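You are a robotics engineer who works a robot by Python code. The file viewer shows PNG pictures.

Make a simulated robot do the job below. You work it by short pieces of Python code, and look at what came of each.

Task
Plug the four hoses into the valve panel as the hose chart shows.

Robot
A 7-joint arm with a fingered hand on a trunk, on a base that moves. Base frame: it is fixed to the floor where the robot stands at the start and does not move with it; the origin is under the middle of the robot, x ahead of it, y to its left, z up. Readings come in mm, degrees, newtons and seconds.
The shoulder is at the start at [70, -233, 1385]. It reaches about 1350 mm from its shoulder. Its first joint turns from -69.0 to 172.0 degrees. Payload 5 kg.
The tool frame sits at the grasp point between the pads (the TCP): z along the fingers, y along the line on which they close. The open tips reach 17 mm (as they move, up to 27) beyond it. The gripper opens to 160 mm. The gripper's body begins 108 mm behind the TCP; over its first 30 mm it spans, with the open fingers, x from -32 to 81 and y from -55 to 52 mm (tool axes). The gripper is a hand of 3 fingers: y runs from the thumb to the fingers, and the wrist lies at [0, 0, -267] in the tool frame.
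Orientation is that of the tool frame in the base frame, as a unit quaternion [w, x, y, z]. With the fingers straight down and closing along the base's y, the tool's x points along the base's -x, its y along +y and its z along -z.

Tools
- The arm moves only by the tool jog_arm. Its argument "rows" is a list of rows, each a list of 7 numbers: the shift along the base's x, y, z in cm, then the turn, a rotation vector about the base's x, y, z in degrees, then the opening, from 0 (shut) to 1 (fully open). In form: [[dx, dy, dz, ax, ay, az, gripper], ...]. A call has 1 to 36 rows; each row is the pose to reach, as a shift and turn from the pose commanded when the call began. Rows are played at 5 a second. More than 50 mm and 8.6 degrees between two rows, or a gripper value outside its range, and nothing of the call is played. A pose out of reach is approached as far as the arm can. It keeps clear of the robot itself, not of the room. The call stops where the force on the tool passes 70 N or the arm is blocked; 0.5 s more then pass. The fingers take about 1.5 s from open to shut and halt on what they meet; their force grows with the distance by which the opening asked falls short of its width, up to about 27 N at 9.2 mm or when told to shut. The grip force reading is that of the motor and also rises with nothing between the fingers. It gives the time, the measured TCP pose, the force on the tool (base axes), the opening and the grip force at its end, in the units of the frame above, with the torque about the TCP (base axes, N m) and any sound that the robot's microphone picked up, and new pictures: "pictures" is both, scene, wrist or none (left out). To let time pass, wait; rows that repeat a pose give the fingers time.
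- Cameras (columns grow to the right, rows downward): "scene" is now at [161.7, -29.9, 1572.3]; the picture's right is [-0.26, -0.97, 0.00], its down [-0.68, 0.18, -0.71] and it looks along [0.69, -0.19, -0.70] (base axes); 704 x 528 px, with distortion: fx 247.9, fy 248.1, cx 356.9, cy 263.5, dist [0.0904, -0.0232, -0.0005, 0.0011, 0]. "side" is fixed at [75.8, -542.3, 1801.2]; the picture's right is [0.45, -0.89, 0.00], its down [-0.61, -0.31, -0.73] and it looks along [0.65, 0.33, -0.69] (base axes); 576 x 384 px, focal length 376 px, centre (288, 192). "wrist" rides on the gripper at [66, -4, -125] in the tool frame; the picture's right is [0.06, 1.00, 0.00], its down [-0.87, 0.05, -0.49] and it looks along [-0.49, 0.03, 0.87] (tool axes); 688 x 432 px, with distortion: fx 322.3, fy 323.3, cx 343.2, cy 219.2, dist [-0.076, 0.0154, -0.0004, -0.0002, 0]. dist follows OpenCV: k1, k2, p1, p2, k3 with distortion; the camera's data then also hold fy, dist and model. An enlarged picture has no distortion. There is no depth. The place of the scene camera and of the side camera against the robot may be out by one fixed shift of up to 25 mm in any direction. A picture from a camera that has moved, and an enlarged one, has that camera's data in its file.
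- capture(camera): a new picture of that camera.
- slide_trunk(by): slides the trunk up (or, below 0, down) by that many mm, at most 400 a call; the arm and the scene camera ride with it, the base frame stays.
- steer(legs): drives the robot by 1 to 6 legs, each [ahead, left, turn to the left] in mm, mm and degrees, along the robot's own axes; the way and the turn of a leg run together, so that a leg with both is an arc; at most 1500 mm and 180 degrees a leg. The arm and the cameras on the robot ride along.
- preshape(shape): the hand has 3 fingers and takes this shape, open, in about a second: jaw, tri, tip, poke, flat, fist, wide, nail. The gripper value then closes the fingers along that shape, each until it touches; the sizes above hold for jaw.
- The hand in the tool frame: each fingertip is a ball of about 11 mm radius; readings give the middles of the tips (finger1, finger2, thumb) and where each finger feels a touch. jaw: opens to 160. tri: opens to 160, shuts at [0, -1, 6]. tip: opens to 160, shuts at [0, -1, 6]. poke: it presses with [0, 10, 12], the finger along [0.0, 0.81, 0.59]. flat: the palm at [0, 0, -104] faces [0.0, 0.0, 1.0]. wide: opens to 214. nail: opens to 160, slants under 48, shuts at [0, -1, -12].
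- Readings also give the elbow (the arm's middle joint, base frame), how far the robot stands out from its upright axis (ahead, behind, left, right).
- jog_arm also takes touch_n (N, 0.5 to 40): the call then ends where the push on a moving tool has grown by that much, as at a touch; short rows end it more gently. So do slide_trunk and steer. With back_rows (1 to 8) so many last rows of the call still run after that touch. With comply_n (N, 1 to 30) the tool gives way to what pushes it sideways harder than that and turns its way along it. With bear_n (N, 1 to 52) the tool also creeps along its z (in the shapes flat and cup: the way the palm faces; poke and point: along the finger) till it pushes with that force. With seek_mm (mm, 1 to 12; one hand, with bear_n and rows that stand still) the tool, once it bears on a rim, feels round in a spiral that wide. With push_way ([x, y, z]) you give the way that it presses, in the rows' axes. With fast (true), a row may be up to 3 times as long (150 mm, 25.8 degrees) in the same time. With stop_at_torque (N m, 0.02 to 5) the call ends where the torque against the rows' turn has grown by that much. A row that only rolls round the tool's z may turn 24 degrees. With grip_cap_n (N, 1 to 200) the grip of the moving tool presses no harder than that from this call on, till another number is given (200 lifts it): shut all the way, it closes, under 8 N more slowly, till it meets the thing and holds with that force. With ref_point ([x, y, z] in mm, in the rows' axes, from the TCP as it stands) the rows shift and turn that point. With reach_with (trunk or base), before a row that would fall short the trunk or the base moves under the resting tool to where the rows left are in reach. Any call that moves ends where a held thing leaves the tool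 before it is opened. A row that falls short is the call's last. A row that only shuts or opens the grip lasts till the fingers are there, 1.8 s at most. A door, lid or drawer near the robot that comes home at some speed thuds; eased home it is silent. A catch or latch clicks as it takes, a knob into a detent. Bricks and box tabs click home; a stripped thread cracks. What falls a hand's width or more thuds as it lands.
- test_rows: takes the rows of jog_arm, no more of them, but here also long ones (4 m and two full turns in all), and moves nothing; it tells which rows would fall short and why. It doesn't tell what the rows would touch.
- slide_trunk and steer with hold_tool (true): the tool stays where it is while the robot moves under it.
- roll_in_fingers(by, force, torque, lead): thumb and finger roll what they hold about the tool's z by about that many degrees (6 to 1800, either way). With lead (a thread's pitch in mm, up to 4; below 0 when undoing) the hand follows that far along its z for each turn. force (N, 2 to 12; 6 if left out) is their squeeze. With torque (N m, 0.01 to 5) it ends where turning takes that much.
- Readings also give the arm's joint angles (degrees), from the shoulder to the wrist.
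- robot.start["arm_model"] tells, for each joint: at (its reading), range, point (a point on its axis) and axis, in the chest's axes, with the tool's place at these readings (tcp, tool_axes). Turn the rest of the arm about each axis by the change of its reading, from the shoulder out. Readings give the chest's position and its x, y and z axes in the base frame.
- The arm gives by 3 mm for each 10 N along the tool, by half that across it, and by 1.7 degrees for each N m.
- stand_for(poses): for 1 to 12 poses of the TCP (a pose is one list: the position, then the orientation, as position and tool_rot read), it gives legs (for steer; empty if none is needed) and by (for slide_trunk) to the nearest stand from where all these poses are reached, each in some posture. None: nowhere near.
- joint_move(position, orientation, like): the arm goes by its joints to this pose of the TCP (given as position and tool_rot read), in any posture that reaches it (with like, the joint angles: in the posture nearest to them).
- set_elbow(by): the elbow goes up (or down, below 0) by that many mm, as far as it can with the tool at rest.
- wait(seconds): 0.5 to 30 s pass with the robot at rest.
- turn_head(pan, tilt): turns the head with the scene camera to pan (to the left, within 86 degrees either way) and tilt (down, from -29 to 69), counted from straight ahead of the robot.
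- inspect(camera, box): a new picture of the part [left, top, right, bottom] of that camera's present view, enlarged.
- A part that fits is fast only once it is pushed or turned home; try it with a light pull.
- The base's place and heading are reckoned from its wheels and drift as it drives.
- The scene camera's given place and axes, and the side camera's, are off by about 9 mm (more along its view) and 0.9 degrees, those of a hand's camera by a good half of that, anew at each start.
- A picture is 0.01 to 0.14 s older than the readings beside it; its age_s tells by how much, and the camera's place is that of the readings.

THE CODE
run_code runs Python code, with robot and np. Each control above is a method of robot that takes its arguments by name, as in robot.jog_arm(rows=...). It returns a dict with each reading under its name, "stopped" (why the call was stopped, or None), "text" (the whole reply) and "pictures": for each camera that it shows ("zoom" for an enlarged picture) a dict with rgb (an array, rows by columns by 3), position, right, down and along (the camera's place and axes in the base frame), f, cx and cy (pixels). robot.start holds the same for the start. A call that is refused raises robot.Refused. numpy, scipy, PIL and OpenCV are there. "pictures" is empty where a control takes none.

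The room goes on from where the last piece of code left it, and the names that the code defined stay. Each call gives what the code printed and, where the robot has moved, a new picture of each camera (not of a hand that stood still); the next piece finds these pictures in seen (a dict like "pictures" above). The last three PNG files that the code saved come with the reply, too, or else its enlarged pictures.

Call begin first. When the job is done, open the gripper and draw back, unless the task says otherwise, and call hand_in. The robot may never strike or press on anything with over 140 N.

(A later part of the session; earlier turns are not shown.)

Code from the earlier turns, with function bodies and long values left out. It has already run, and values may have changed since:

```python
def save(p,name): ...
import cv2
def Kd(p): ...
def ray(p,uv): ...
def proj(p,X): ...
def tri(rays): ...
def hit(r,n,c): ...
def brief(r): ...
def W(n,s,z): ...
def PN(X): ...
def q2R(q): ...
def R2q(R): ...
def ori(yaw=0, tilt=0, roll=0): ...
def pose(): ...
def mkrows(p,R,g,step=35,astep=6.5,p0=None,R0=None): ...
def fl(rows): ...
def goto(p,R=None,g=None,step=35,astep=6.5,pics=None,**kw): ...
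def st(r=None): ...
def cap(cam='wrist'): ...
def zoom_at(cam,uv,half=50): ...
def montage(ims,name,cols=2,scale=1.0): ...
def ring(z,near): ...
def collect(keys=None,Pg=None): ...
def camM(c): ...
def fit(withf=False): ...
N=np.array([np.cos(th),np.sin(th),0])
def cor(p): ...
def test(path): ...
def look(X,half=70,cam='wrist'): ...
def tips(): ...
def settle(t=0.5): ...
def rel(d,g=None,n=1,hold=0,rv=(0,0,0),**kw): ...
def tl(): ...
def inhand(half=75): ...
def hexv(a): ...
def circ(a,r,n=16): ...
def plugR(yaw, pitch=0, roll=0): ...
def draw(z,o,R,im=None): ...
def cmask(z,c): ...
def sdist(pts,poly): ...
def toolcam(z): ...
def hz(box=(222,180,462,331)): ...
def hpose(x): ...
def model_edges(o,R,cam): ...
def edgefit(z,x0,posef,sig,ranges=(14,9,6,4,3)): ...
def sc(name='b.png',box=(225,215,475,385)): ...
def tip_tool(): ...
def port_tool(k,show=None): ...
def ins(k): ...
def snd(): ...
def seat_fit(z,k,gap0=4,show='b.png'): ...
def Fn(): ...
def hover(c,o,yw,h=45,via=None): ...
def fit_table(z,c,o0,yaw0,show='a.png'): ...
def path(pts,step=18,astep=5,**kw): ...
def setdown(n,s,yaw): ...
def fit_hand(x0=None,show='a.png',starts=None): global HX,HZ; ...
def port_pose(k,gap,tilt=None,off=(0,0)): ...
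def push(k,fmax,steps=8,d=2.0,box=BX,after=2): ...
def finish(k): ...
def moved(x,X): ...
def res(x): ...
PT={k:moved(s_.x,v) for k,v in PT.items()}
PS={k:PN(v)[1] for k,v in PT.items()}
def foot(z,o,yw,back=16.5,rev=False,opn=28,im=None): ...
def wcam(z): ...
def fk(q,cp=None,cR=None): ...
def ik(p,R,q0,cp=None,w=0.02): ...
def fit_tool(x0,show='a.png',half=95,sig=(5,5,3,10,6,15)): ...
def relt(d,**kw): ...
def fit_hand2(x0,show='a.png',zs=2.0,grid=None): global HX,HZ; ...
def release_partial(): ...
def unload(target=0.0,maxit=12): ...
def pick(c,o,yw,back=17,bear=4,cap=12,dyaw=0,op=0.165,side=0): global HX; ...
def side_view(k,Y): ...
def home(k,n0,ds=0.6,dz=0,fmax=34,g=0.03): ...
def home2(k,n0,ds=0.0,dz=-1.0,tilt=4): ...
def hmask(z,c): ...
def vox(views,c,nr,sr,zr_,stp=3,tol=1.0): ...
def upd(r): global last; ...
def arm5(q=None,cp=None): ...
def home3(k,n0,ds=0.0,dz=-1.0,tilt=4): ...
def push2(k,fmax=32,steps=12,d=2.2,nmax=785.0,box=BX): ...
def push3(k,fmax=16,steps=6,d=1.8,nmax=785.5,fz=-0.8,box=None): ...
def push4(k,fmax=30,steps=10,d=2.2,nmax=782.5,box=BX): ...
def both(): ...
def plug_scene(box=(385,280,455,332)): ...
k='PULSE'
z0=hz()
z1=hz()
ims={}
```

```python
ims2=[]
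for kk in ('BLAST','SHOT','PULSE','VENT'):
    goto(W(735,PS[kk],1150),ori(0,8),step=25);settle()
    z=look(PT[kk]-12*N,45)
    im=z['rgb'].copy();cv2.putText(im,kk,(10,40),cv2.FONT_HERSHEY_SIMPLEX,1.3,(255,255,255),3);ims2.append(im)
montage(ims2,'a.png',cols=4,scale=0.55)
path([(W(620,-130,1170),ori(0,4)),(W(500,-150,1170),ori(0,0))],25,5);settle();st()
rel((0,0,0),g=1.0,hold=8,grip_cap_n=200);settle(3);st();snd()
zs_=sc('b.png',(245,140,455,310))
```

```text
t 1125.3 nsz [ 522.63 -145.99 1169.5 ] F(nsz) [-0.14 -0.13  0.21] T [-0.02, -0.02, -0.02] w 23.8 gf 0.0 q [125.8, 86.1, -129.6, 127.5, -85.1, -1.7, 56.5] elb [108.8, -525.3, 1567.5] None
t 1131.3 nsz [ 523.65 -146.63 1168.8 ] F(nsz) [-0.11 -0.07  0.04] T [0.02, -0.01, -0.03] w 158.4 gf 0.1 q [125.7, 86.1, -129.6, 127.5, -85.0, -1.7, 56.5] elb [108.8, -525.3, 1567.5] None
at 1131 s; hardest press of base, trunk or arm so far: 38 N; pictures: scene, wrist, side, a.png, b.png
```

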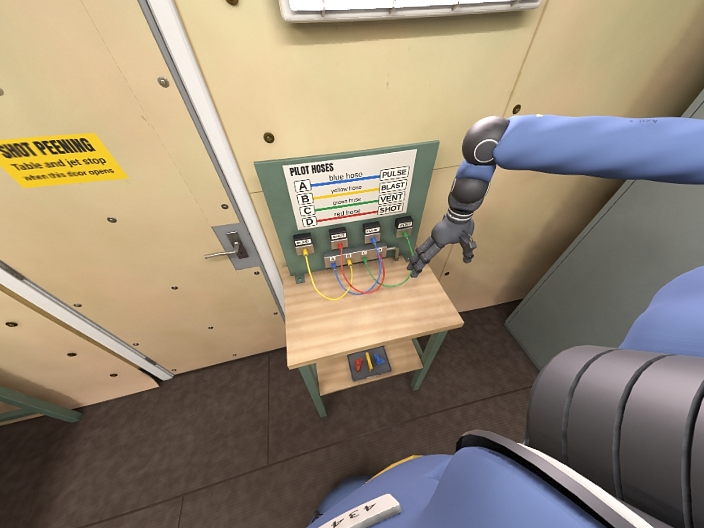

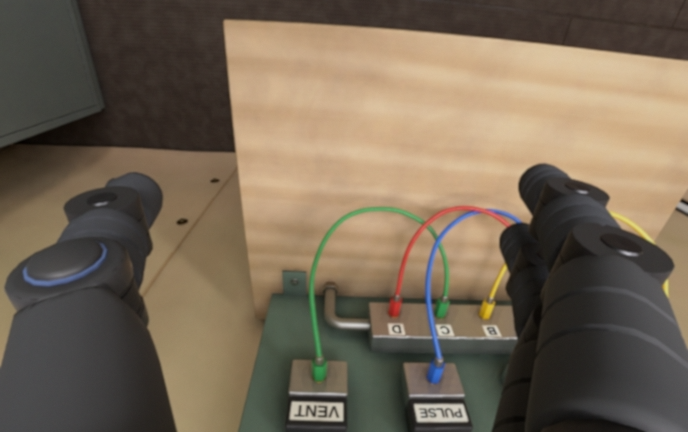

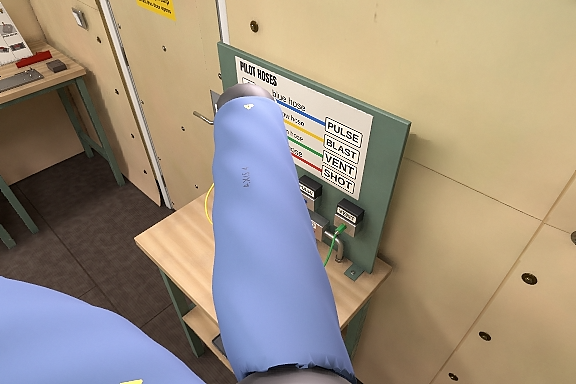

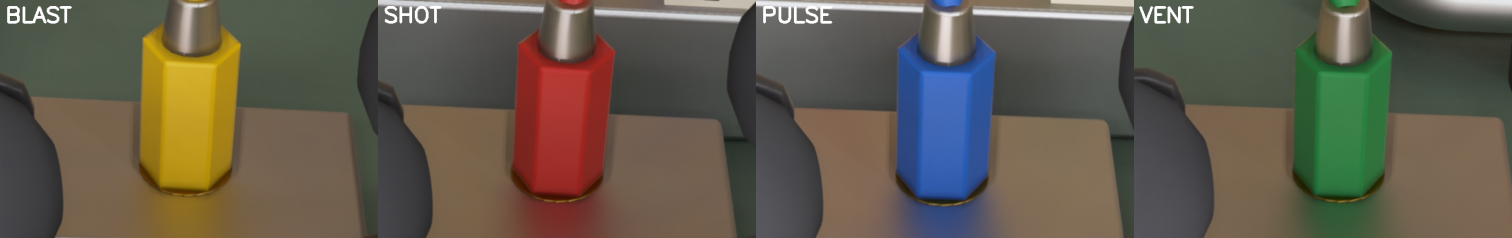

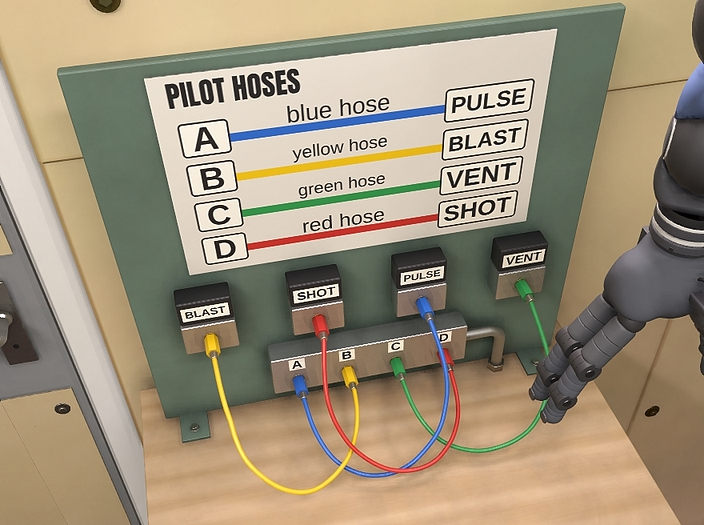

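Request:
hand_in()

```text
Handed in.
```

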